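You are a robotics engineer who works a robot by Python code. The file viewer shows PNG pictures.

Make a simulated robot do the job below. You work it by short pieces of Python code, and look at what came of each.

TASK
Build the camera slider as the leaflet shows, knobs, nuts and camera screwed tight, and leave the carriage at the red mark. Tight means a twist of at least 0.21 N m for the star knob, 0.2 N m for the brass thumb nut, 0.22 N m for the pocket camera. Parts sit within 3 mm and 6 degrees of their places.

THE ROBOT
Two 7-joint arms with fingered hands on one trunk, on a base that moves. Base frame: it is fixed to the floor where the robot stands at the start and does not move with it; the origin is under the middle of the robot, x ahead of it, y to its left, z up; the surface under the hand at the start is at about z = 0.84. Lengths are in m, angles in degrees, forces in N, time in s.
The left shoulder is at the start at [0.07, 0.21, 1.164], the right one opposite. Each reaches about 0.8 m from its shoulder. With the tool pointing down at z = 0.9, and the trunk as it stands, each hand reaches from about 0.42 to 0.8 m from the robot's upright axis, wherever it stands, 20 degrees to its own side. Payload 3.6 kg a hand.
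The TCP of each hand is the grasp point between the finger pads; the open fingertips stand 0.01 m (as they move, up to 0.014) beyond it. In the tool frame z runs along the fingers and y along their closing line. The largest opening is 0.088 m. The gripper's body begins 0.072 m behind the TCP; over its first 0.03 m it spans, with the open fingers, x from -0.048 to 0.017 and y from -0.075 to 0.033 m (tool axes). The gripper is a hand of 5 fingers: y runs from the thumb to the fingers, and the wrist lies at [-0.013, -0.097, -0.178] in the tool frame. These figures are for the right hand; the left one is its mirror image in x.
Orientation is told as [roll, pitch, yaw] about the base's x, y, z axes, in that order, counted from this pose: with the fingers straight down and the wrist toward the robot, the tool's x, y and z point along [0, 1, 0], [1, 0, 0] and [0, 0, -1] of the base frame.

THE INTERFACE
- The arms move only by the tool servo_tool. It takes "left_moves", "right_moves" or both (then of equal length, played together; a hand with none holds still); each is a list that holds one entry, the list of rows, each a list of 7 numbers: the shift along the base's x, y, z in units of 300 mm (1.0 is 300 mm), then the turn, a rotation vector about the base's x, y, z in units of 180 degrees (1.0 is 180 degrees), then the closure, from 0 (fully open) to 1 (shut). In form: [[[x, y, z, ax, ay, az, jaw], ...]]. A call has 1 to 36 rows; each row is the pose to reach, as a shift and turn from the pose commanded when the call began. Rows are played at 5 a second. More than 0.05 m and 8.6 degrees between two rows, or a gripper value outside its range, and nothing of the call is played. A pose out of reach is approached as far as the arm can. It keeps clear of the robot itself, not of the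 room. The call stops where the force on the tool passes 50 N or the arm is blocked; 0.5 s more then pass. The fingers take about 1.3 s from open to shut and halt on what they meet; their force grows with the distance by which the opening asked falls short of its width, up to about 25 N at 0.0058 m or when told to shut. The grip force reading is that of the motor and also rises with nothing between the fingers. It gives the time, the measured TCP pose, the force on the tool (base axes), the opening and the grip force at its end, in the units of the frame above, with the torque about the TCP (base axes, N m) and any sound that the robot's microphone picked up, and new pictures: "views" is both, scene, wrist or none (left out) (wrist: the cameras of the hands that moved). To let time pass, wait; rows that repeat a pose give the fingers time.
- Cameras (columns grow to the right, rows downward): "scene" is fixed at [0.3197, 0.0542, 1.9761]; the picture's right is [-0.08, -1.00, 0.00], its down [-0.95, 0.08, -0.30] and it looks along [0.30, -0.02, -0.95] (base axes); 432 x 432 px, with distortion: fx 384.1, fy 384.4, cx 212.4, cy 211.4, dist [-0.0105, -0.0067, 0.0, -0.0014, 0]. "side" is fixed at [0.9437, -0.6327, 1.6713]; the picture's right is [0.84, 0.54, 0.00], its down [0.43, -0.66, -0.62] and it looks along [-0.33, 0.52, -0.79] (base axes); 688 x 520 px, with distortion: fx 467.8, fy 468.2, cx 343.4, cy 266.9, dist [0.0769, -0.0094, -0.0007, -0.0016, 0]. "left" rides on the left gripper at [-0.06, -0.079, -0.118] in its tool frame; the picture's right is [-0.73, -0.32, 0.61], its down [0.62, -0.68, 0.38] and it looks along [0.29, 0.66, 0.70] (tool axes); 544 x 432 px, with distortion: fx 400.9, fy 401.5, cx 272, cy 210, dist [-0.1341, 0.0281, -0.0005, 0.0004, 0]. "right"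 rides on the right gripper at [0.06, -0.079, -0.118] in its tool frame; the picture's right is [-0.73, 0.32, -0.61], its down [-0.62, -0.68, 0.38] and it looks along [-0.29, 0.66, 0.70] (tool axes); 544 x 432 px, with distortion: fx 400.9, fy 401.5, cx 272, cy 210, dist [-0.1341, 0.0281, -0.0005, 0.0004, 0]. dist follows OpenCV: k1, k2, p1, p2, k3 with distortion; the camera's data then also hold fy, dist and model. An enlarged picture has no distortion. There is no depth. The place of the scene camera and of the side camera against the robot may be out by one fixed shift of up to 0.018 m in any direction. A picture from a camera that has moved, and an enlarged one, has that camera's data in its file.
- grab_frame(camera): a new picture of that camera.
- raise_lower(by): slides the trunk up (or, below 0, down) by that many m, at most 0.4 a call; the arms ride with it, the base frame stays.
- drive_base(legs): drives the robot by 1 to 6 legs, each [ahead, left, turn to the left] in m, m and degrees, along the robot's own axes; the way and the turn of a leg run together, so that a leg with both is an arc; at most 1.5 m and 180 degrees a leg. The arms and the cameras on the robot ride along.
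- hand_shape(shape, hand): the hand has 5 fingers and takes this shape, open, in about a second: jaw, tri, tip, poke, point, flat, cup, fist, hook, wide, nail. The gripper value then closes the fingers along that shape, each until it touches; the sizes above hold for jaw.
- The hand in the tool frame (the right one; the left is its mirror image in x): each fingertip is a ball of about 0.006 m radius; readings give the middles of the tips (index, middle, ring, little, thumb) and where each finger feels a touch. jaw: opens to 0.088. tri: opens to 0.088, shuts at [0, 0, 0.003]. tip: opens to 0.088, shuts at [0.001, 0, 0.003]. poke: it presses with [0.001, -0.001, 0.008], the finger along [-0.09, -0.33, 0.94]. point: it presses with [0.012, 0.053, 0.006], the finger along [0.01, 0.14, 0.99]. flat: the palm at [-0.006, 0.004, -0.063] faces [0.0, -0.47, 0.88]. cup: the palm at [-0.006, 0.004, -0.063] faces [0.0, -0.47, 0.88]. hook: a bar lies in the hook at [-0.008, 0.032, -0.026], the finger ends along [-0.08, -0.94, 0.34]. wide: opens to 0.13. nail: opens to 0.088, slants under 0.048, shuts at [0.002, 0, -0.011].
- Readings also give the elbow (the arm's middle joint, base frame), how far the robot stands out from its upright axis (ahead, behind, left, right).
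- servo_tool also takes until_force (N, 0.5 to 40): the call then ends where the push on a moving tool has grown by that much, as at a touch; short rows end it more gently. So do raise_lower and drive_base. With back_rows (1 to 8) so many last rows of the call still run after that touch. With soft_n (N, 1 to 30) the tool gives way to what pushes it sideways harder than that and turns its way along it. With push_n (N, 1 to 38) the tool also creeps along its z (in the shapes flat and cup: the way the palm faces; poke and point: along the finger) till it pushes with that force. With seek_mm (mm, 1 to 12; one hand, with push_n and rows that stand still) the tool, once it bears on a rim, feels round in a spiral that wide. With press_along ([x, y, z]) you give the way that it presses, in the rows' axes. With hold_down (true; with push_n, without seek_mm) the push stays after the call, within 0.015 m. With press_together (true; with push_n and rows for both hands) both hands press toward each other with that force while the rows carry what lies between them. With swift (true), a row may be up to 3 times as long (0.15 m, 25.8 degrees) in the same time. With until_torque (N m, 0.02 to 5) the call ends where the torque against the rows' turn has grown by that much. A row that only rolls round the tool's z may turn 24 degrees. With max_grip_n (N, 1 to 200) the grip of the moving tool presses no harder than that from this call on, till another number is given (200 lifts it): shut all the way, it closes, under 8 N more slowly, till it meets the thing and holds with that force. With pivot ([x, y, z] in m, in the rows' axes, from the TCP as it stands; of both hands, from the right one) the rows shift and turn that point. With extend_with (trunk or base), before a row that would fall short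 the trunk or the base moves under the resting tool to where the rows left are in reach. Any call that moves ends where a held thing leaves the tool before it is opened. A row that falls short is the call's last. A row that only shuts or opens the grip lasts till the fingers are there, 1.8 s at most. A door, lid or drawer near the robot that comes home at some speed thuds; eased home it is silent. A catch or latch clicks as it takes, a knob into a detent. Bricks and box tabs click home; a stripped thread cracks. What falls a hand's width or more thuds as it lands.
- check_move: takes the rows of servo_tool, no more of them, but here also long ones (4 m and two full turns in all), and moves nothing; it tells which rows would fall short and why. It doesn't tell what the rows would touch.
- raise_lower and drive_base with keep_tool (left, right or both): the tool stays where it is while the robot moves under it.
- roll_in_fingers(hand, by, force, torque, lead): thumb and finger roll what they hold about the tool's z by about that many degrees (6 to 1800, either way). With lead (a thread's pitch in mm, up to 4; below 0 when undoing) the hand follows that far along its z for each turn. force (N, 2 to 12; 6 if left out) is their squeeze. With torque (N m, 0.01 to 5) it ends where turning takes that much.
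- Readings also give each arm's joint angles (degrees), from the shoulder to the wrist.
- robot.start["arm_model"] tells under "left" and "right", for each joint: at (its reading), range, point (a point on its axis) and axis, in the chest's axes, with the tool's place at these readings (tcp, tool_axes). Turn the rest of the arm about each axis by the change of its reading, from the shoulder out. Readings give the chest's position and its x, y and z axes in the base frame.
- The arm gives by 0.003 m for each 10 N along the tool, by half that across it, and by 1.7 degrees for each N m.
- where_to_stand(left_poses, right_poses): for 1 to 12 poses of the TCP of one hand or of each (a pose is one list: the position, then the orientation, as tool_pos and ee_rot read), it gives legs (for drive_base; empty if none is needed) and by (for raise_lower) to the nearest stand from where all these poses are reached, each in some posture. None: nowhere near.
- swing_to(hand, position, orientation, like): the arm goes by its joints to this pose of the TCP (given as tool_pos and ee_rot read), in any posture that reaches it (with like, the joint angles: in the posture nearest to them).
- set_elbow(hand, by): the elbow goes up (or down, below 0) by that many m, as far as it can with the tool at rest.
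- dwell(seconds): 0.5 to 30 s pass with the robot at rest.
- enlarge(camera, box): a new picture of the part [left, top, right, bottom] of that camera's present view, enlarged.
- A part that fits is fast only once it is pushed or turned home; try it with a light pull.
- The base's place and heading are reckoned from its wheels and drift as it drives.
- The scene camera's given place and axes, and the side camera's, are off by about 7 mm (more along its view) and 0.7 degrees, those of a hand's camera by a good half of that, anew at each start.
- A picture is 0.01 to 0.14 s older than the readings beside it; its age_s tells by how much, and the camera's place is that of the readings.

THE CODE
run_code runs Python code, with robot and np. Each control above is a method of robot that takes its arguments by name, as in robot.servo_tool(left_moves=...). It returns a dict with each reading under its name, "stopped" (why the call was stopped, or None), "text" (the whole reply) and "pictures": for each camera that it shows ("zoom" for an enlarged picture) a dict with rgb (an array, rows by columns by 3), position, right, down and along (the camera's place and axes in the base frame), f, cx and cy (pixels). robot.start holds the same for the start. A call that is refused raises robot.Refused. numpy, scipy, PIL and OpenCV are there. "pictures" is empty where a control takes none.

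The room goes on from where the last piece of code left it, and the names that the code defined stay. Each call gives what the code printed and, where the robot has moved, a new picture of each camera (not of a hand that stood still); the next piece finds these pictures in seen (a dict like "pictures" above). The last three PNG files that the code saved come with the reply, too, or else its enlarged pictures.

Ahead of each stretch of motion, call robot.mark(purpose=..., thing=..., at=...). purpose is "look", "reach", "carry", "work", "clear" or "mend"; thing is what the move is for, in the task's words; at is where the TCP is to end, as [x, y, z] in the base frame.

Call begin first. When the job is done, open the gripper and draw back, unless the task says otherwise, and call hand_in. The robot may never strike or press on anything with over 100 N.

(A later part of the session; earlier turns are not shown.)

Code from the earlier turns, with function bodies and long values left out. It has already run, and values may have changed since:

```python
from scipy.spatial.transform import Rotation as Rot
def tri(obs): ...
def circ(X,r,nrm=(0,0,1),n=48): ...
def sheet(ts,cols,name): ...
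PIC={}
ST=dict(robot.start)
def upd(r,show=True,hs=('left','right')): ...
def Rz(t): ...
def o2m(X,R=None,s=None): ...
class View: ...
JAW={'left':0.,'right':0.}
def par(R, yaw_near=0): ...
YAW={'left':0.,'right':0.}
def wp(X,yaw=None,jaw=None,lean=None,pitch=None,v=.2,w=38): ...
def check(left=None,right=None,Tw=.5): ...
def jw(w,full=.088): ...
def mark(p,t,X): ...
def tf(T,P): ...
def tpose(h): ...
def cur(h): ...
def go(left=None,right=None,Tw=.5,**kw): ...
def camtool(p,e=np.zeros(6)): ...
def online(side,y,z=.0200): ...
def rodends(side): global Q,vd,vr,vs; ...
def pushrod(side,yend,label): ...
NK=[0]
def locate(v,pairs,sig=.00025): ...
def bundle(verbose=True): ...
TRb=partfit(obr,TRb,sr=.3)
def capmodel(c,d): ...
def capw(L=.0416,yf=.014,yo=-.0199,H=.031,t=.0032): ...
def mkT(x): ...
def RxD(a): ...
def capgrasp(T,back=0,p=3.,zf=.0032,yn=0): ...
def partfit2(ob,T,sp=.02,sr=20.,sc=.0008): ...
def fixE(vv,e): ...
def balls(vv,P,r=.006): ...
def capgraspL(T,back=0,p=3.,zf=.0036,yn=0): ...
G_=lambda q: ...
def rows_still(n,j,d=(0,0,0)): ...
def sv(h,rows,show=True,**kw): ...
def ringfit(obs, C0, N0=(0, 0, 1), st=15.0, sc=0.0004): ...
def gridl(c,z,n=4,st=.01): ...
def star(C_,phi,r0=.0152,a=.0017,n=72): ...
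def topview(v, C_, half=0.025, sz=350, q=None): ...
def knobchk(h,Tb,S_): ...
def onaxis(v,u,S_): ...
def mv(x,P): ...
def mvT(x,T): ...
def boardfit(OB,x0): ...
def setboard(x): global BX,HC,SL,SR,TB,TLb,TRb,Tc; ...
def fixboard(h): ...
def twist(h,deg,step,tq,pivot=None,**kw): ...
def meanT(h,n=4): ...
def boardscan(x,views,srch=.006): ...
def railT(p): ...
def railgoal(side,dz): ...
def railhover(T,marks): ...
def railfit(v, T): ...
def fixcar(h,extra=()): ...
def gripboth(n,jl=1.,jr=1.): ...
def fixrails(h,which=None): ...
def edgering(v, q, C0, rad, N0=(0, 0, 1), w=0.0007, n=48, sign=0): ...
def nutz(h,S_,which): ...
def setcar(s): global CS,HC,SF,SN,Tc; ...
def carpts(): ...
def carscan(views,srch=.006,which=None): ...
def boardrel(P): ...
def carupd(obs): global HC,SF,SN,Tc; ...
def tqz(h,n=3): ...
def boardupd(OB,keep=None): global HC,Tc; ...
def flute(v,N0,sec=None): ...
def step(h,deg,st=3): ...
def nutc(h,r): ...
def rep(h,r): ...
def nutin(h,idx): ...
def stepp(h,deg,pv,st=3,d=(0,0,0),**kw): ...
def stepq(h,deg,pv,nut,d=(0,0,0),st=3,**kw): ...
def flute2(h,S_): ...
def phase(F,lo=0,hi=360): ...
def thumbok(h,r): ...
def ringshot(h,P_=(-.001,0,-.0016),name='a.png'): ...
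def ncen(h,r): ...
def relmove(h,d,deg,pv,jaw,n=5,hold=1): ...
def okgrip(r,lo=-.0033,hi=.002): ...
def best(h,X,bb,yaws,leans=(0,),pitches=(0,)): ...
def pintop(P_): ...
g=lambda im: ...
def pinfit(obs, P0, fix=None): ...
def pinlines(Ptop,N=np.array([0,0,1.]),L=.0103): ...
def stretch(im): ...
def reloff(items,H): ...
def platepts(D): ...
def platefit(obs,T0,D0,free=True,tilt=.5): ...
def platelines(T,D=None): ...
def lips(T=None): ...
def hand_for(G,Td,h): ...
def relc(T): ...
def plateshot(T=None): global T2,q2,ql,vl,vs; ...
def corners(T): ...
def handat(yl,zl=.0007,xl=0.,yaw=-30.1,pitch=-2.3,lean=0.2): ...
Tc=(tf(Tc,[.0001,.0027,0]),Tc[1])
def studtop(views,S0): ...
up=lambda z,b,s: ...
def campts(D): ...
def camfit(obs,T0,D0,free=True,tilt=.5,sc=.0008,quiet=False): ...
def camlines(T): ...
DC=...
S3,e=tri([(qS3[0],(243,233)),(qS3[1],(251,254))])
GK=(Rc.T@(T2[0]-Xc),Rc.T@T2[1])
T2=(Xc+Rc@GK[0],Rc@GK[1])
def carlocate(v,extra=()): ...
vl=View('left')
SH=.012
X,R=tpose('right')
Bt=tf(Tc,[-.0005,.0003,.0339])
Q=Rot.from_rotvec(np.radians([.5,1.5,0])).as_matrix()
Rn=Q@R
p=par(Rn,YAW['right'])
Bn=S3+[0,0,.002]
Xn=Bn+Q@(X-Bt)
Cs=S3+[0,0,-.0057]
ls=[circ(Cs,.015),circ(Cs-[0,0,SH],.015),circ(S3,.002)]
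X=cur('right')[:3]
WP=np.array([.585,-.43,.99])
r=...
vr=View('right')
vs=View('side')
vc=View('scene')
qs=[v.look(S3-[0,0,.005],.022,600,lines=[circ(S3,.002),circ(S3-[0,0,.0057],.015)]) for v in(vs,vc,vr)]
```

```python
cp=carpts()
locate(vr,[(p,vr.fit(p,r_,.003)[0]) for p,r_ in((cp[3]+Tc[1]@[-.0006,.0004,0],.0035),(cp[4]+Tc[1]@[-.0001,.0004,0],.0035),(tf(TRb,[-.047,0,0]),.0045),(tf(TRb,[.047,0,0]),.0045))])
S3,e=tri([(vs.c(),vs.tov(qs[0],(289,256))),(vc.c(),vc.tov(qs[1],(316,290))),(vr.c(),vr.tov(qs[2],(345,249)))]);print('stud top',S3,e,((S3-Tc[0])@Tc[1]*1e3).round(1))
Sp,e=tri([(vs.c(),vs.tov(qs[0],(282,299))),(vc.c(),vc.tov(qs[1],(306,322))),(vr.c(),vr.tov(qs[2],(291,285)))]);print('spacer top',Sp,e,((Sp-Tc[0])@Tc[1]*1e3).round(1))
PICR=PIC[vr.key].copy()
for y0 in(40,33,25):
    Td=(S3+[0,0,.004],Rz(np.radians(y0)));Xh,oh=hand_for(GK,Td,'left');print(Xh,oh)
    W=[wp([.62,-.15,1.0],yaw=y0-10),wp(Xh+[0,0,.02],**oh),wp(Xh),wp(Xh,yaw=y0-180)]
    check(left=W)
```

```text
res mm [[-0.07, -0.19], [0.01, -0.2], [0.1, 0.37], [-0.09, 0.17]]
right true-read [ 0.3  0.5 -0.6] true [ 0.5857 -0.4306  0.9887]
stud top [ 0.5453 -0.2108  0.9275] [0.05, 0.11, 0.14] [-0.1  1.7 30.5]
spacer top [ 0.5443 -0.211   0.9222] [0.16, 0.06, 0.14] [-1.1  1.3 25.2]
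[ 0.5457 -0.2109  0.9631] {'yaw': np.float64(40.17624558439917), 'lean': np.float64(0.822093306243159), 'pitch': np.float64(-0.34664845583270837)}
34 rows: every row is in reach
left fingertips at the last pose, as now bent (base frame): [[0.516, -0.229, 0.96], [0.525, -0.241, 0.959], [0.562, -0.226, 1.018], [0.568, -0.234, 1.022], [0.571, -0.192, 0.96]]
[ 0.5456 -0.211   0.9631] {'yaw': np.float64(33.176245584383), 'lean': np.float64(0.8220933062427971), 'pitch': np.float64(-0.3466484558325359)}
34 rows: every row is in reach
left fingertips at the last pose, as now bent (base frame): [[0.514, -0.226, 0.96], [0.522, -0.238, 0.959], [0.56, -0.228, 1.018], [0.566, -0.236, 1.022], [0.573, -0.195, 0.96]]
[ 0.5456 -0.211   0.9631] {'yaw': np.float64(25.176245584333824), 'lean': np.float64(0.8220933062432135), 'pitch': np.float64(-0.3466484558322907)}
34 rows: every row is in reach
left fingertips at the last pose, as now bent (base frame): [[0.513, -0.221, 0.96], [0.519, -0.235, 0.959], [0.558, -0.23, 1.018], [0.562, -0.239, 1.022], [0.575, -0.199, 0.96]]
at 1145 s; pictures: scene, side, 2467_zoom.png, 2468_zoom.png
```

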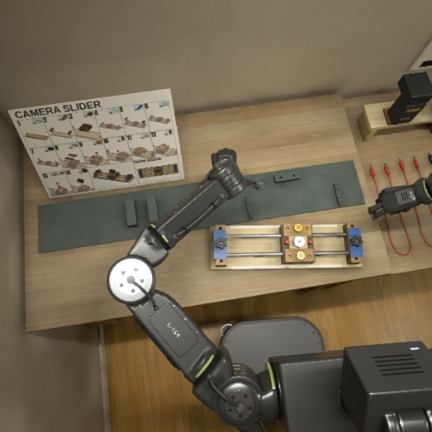

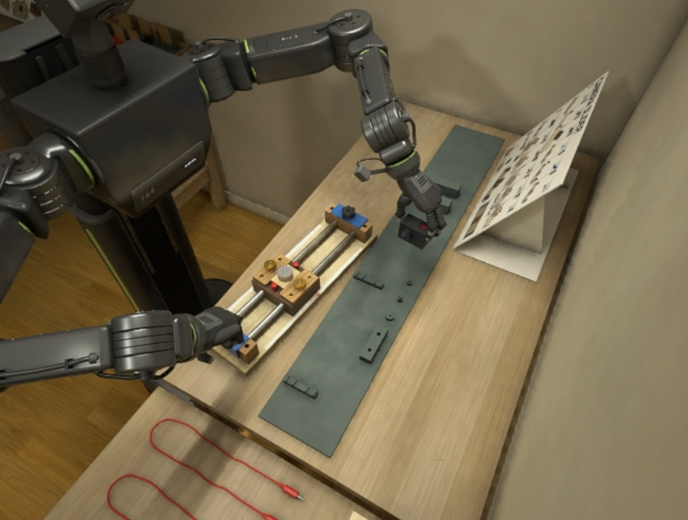

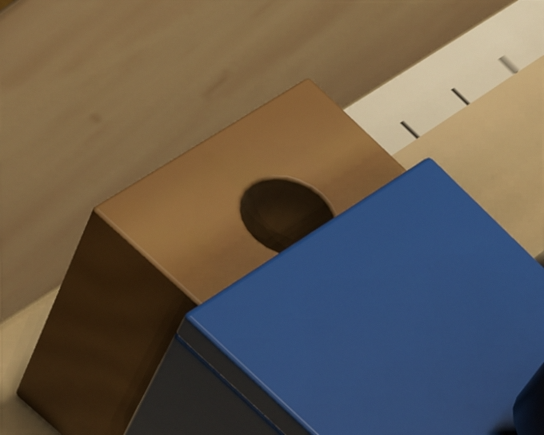

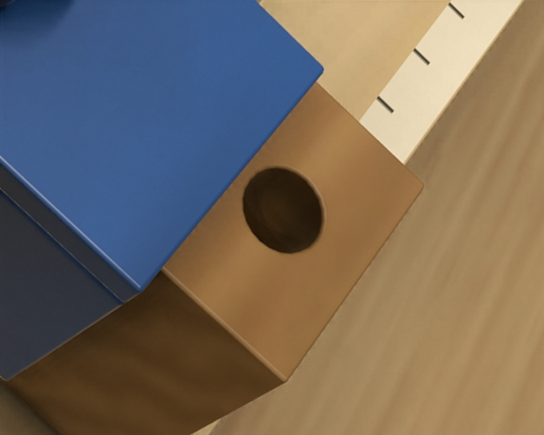

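```python
y0=33
Td=(S3+[0,0,.004],Rz(np.radians(y0)));Xh,oh=hand_for(GK,Td,'left')
mark('carry','pocket camera',Xh-[0,0,.006])
r=go(left=[wp([.63,-.135,1.0],yaw=18),wp(Xh+[.006,.005,.022],**oh),wp(Xh+[0,0,.008],v=.06),wp(Xh,v=.03)])
def camshot(T=None,name='a.png',half=.048):
    global vl,vs,vr,vc,qq,T2
    vl=View('left');vs=View('side');vr=View('right');vc=View('scene')
    NK[0]+=1;vr.key='tmp%d'%NK[0];PIC[vr.key]=PICR if PICR is not None else np.zeros(6)
    if T is None: Xc,Rc=o2m(*camtool(vl.virt));T2=(Xc+Rc@GK[0],Rc@GK[1])
    else: T2=T
    ls=camlines(T2)+[circ(Sp,.015)]
    qq=[v.look(tf(T2,[0,0,.018]),half,800,lines=ls) for v in(vs,vr,vl,vc)]
    sheet([g(q['rgb']) for q in qq[:2]],2,name);sheet([g(q['rgb']) for q in qq[2:]],2,'b.png')
camshot();print(ST['left_elbow'],r.get('left_touch'),np.round(vr.virt['position'],4),ST['right_tool_pos'])
```

```text
t 1148.1 stopped: None
  left [0.5451, -0.2122, 0.9635] [0.8, -0.4, 33.1] F [0.0, -0.7, -0.5] T [0.01, 0.0, 0.0] w 0.0527 g 11.6 q [129.2, -1.3, -120.0, 115.6, 91.9, -78.0, 141.0]
   | left_touch: [[-0.0066, 0.0287, 0.0039], [0.0079, 0.0297, 0.0044], -, -, [0.0019, -0.0293, 0.0039]]
   | left joints allow a turn about the tool's z of: [90.0, -40.0]
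[0.4507, -0.0192, 1.3139] [[-0.0066, 0.0287, 0.0039], [0.0079, 0.0297, 0.0044], None, None, [0.0019, -0.0293, 0.0039]] [ 0.5284 -0.5144  1.1061] [0.5849, -0.4341, 0.9891]
at 1148 s; pictures: scene, left, side, a.png, b.png
```

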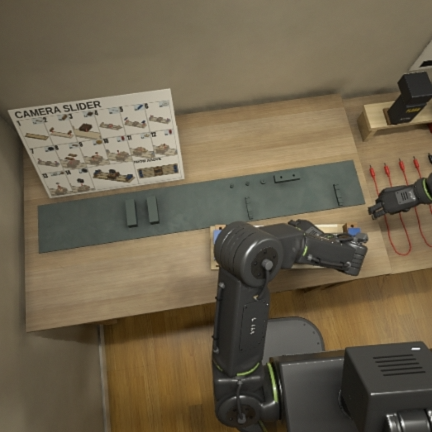

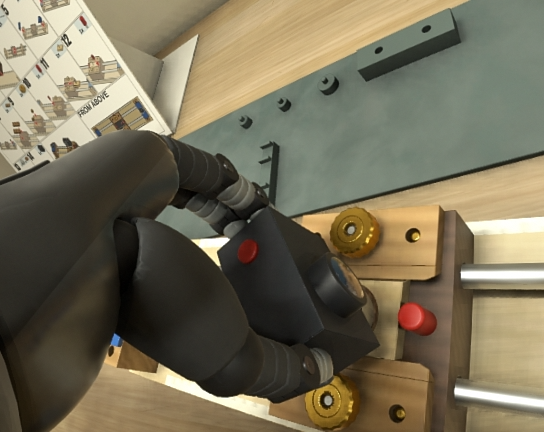

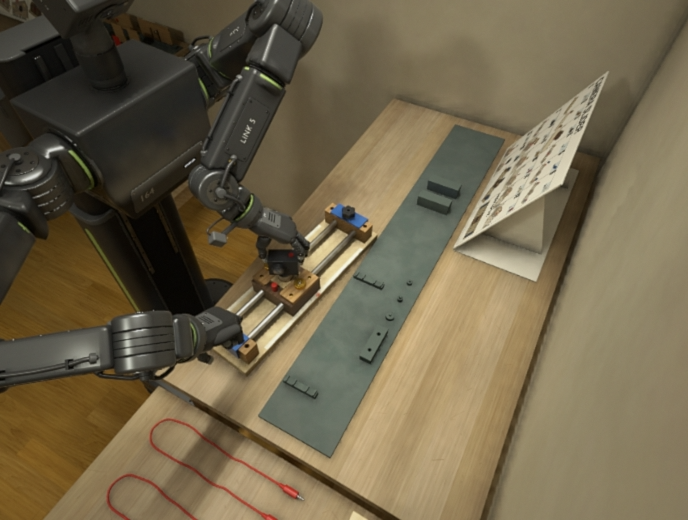

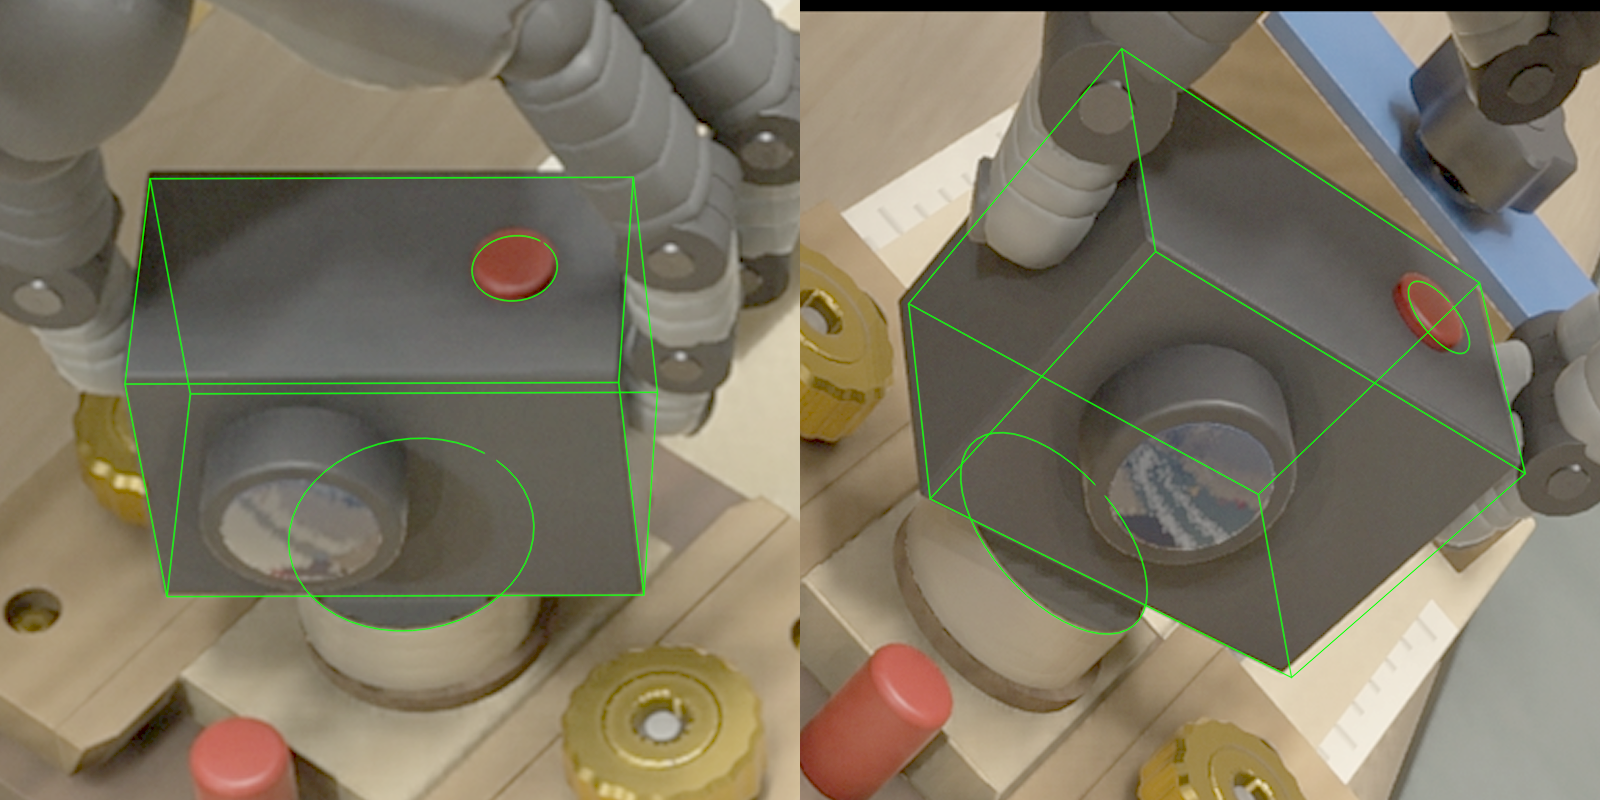

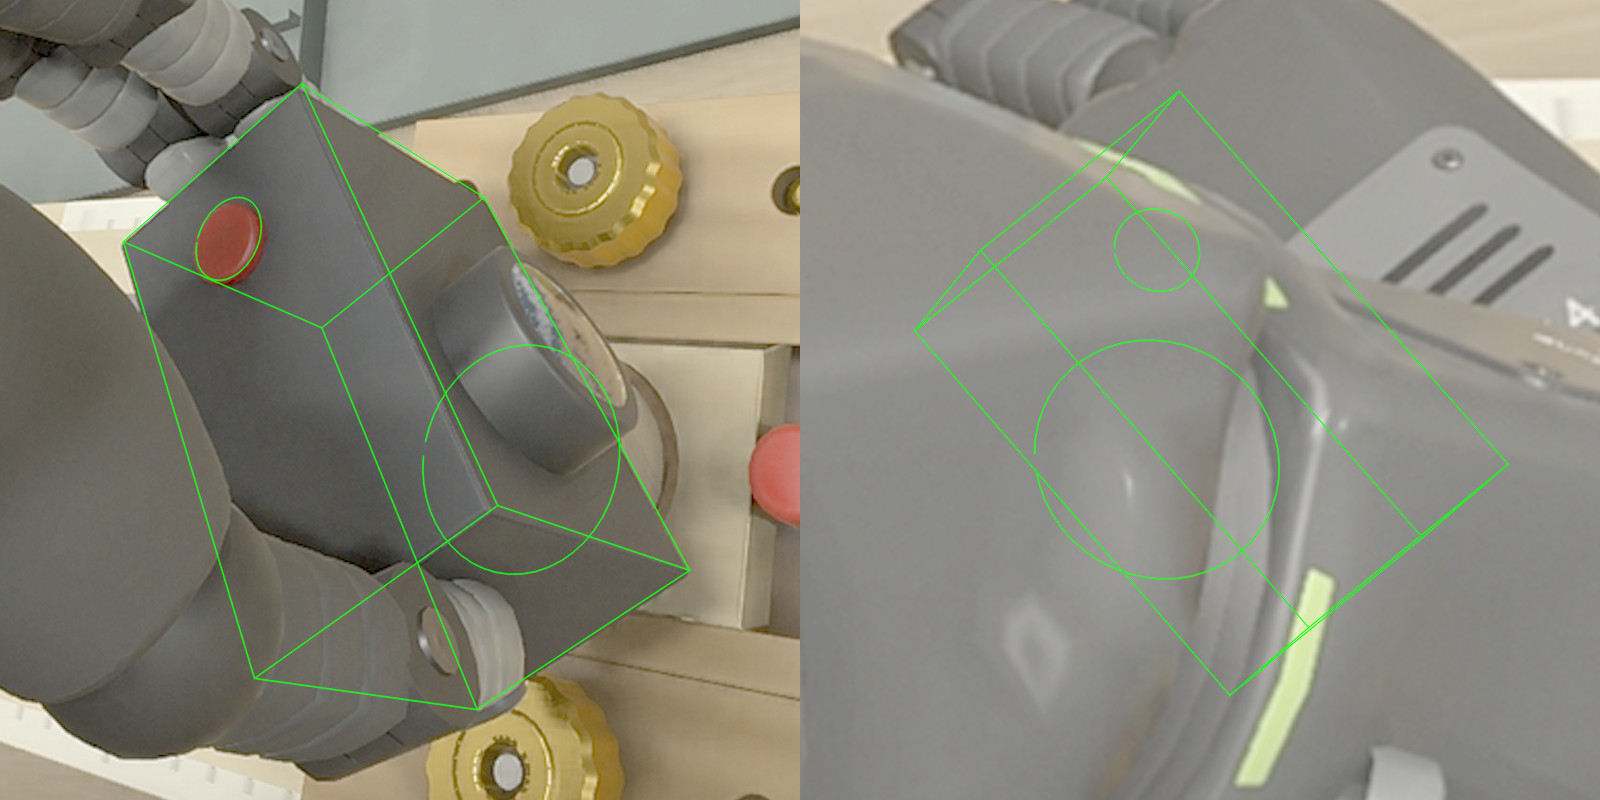

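```python
def rlocate():
    cp=carpts();lm=[]
    for p,r_ in((cp[3]+Tc[1]@[-.0006,.0004,0],.0035),(cp[4]+Tc[1]@[-.0001,.0004,0],.0035),(tf(TRb,[-.047,0,0]),.0045),(tf(TRb,[.047,0,0]),.0045)):
        if vr.inside(p,6):
            f=vr.fit(p,r_,.003)
            if f[2]>1.9: lm.append((p,f[0]))
    locate(vr,lm)
def recam(v,q):
    # re-express an enlarged picture in the corrected camera pose
    c=v.c();q=dict(q);q.update({a:c[a] for a in('position','right','down','along')});return q
print({a:np.allclose(qq[0][a],vs.c()[a],atol=1e-6) for a in('position','right','down','along')})
rlocate();carlocate(vl)
T3,_,sh=camfit([(vs,qq[0],dict(tNL=(148,172),tNR=(126,379),bNR=(167,594),bFR=(641,593),btn=(513,261))),(vr,recam(vr,qq[1]),dict(bNL=(98,302),bNR=(119,492),bFR=(483,669),tNR=(345,240),btn=(630,309))),(vl,recam(vl,qq[2]),dict(tFL=(122,244),tFR=(300,86),tNR=(493,508),bNR=(689,571),btn=(228,244)))],T2,DC,False,tilt=3,sc=.0004)
print('bottom centre - stud',((T3[0]-S3)*1e3).round(2))
```

```text
{'position': True, 'right': True, 'down': True, 'along': True}
res mm [[-0.1, -0.19], [0.1, -0.02], [-0.05, 0.29]]
right true-read [ 0.1  0.6 -0.5] true [ 0.5857 -0.4307  0.9886]
 lm 2 1.2 [ 1.4 -0.8  0. ]
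 lm 3 2.8 [ 0.6 -0.6  0. ]
 lm 4 2.3 [ 0.8 -0.4  0. ]
 lm 5 0.8 [-1.2  0.9  0. ]
res mm [[-0.04, 0.05]]
left true-read [-0.5 -0.9 -1.2] true [ 0.5453 -0.2103  0.9623]
camera [ 0.5448 -0.2101  0.9302] yaw 32.83 normal [-0.007  0.01   1.   ] D [28.73 15.73 40.63 15.79] rms 0.17 cam [-0.1  0.   0.1  0.5  0.1  0.  -0.2 -0.1 -0.1]
bottom centre - stud [-0.55  0.66  2.64]
at 1148 s; pictures: 2488_zoom.png, 2489_zoom.png, 2490_zoom.png
```

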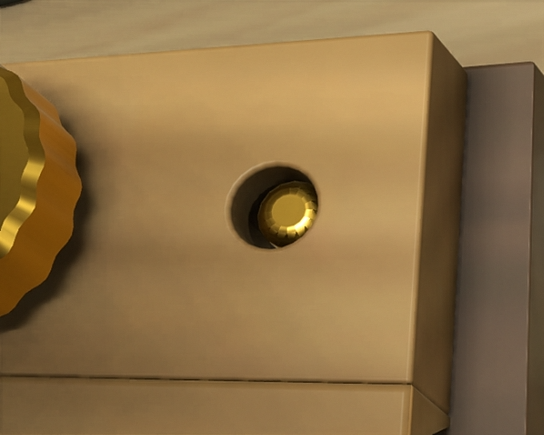

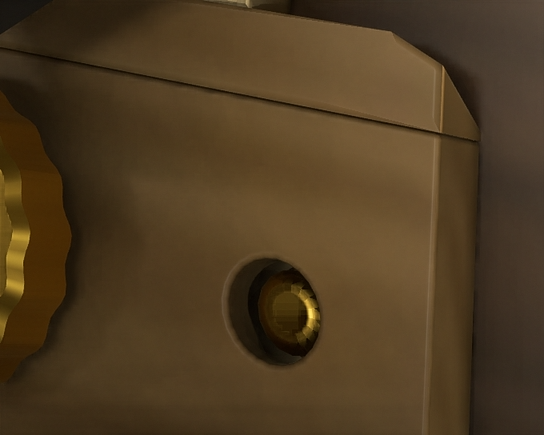

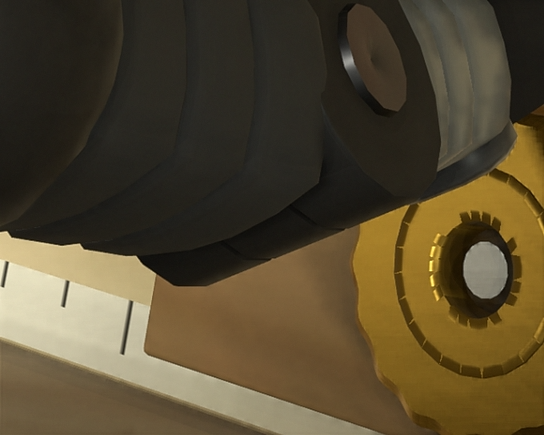

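```python
Xc,Rc=tpose('left');GK=(Rc.T@(T3[0]-Xc),Rc.T@T3[1]);print(GK[0]*1e3)
Xa,oa=hand_for(GK,(S3+[0,0,.0015],Rz(np.radians(33))),'left')
r=go(left=[wp(Xa,v=.004,w=3,**oa),wp(Xa-[0,0,.0065],v=.005)],until_force=3)
r=robot.dwell(seconds=.5);upd(r,False);print(r['left_mean force'])
camshot()
```

```text
[-0.0227 -0.5071 32.1814]
t 1150.3 stopped: stopped in row 8 (left hand): the force on the tool changed by as much as was asked; the commanded pose now lies on the row's line, as far along as the tool got
  left [0.5454, -0.2147, 0.9601] [1.5, -0.6, 33.5] F [-0.3, -0.4, 0.1] T [0.0, -0.01, -0.02] w 0.0527 g 12.2 q [128.8, -2.0, -120.2, 114.8, 92.2, -78.5, 141.0]
   | left_touch: [[-0.0078, 0.0294, 0.0028], [0.0077, 0.0285, 0.0032], -, -, [-0.0001, -0.0289, 0.0032]]
   | left joints allow a turn about the tool's z of: [90.0, -40.0]
   | stopped in row 8 (left hand): the force on the tool changed by as much as was asked; the commanded pose now lies on the row's line, as far along as the tool got
[-0.33, 0.0, -0.17]
at 1151 s; pictures: scene, side, a.png, b.png
```

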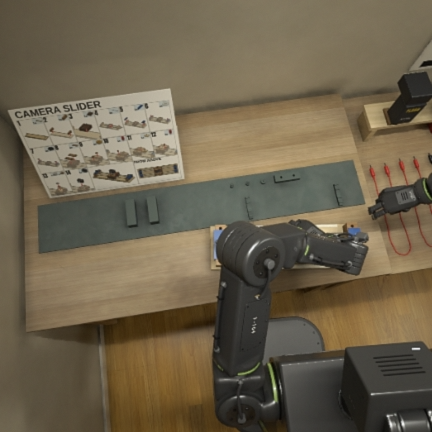

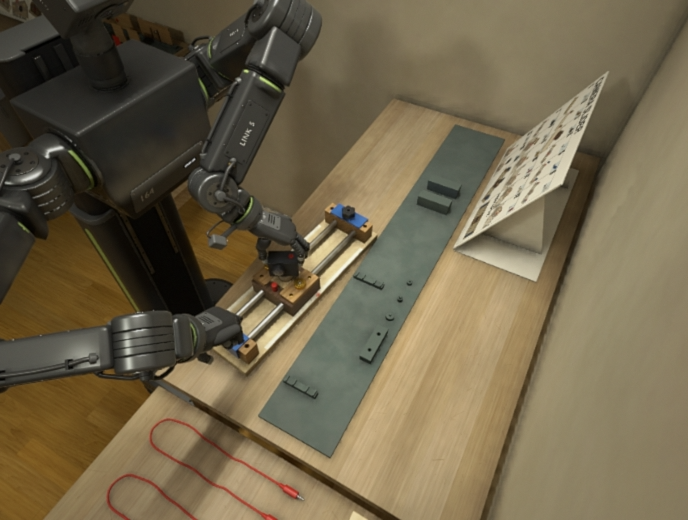

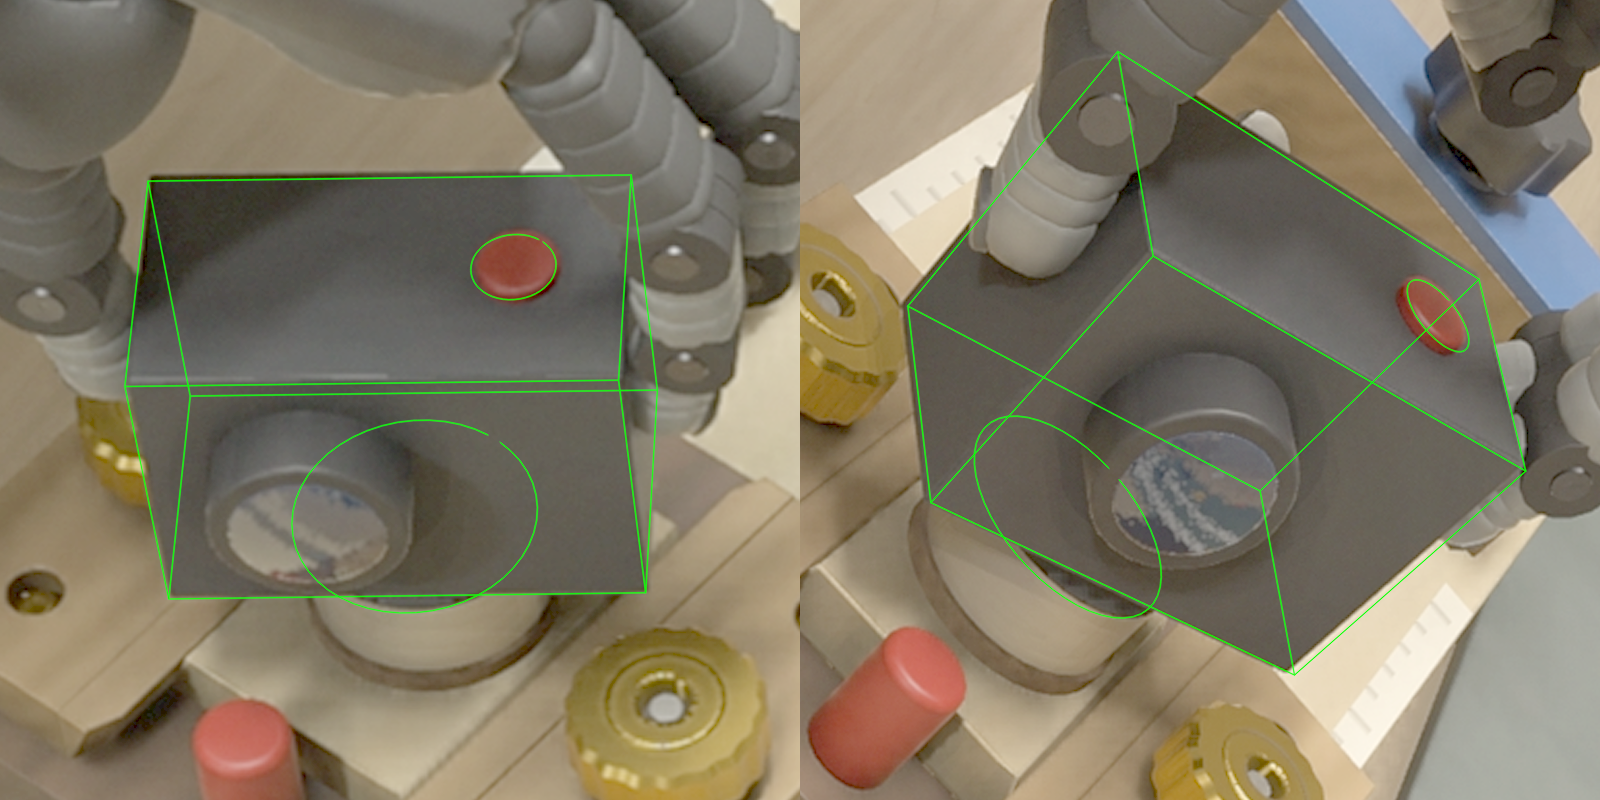

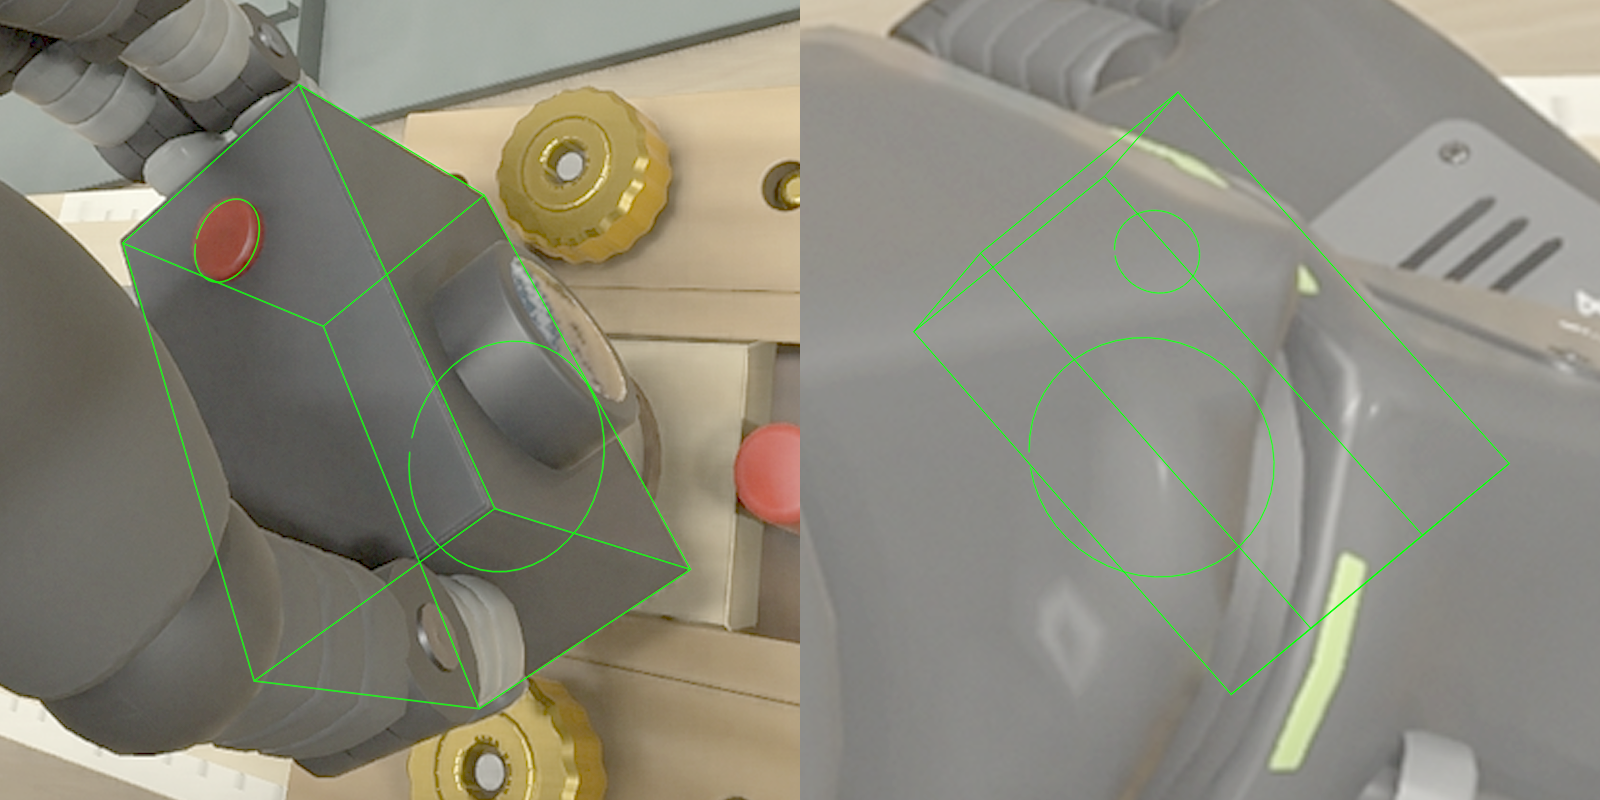

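```python
import io,contextlib
def fitcam(ds,dr,dl,T0=None):
    with contextlib.redirect_stdout(io.StringIO()):
        rlocate()
    ob=[(v,recam(v,q) if v is vr else q,d) for v,q,d in zip((vs,vr,vl),qq,(ds,dr,dl)) if d]
    T3,_,sh=camfit(ob,T2 if T0 is None else T0,DC,False,tilt=3,sc=.0007)
    print('bottom centre - stud',((T3[0]-S3)*1e3).round(2),'above spacer',round((T3[0][2]-Sp[2])*1e3,2));return T3,sh
T3,sh=fitcam(dict(tNL=(149,176),tNR=(127,382),bNR=(171,597),bFR=(646,591),btn=(515,263)),dict(bNL=(102,301),bNR=(123,501),bFR=(487,672),tNR=(347,249),btn=(633,313)),dict(tFL=(120,240),tFR=(299,84),tNR=(490,505),bNR=(692,569),btn=(227,239)))
print(carscan((vs,),.003,which=(2,3,4,5)))
ls=[circ(Sp,.015),circ(Sp-[0,0,.012],.015)]+platelines((tf(Tc,[-.0001,.0017,.0101]),Tc[1]))[:1]+camlines(T3)[1:2]
sheet([g(v.look(Sp-[0,0,.004],.028,800,lines=ls)['rgb']) for v in(vs,vr)],2,'a.png')
```

```text
camera [ 0.5457 -0.2118  0.9287] yaw 33.31 normal [-0.004  0.003  1.   ] D [28.73 15.73 40.63 15.79] rms 0.15 cam [-0.1 -0.1 -0.   0.7  0.5  0.2 -0.1  0.3 -0. ]
bottom centre - stud [ 0.35 -1.02  1.22] above spacer 6.51
[('side', 2, array([0.6, 0.1]), np.float32(2.9)), ('side', 3, array([-0.5,  0.3]), np.float32(3.1)), ('side', 4, array([-0. ,  0.2]), np.float32(2.7)), ('side', 5, array([-2. , -0.6]), np.float32(0.4))]
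at 1151 s; pictures: c.png, a.png
```

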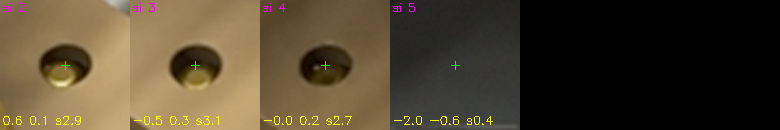

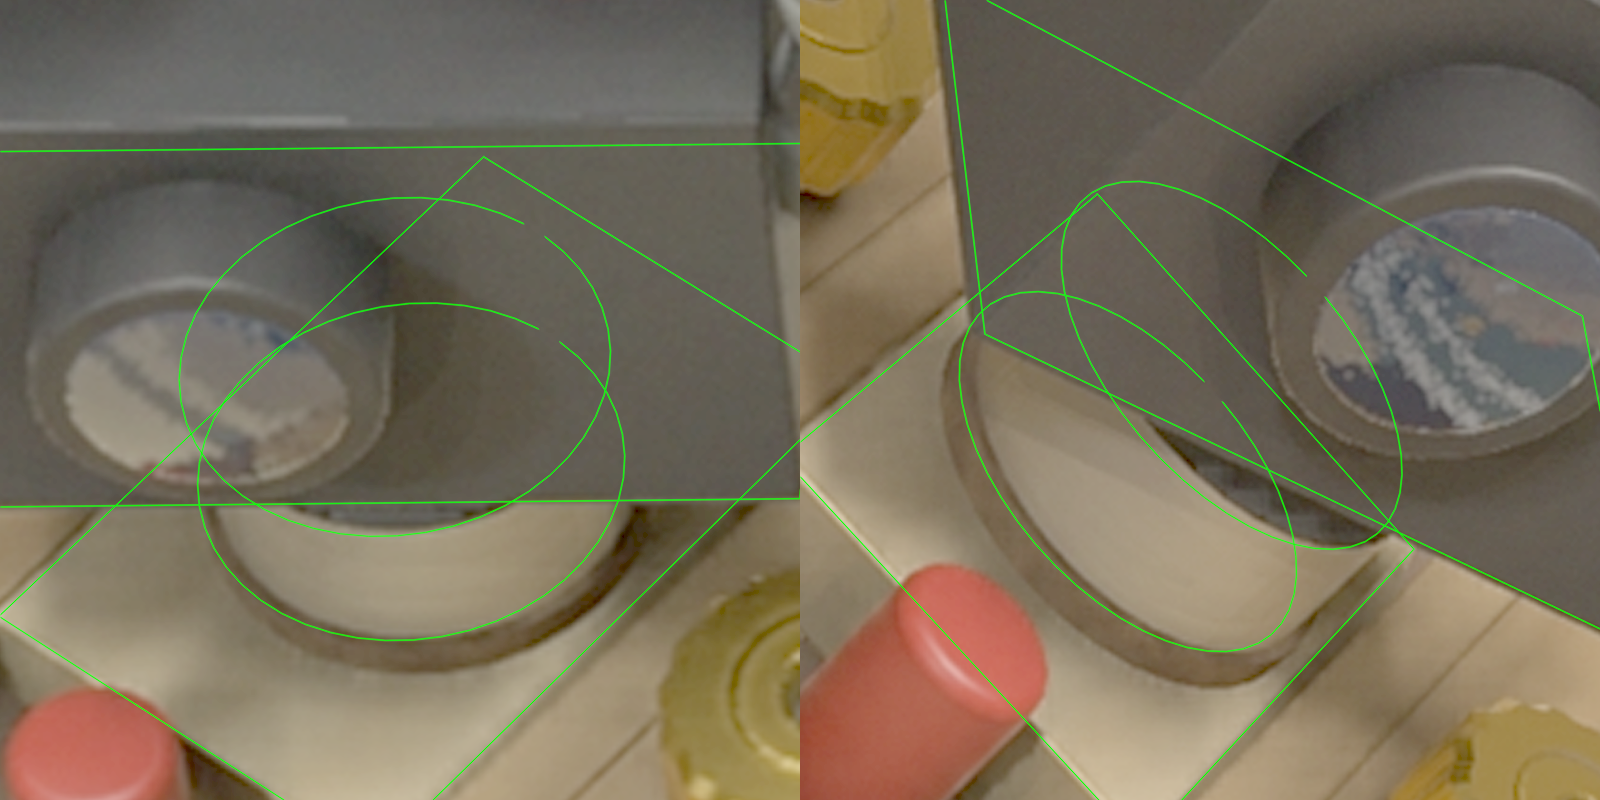

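```python
X=cur('left')[:3];d=(S3-T3[0])*[1,1,0]
r=go(left=[wp(X+d+[0,0,.0006],v=.003)],show=False)
camshot()
print(ST['left_tool_pos'])
```

```text
[0.5448, -0.2131, 0.9608]
at 1152 s; pictures: scene, side, a.png, b.png
```

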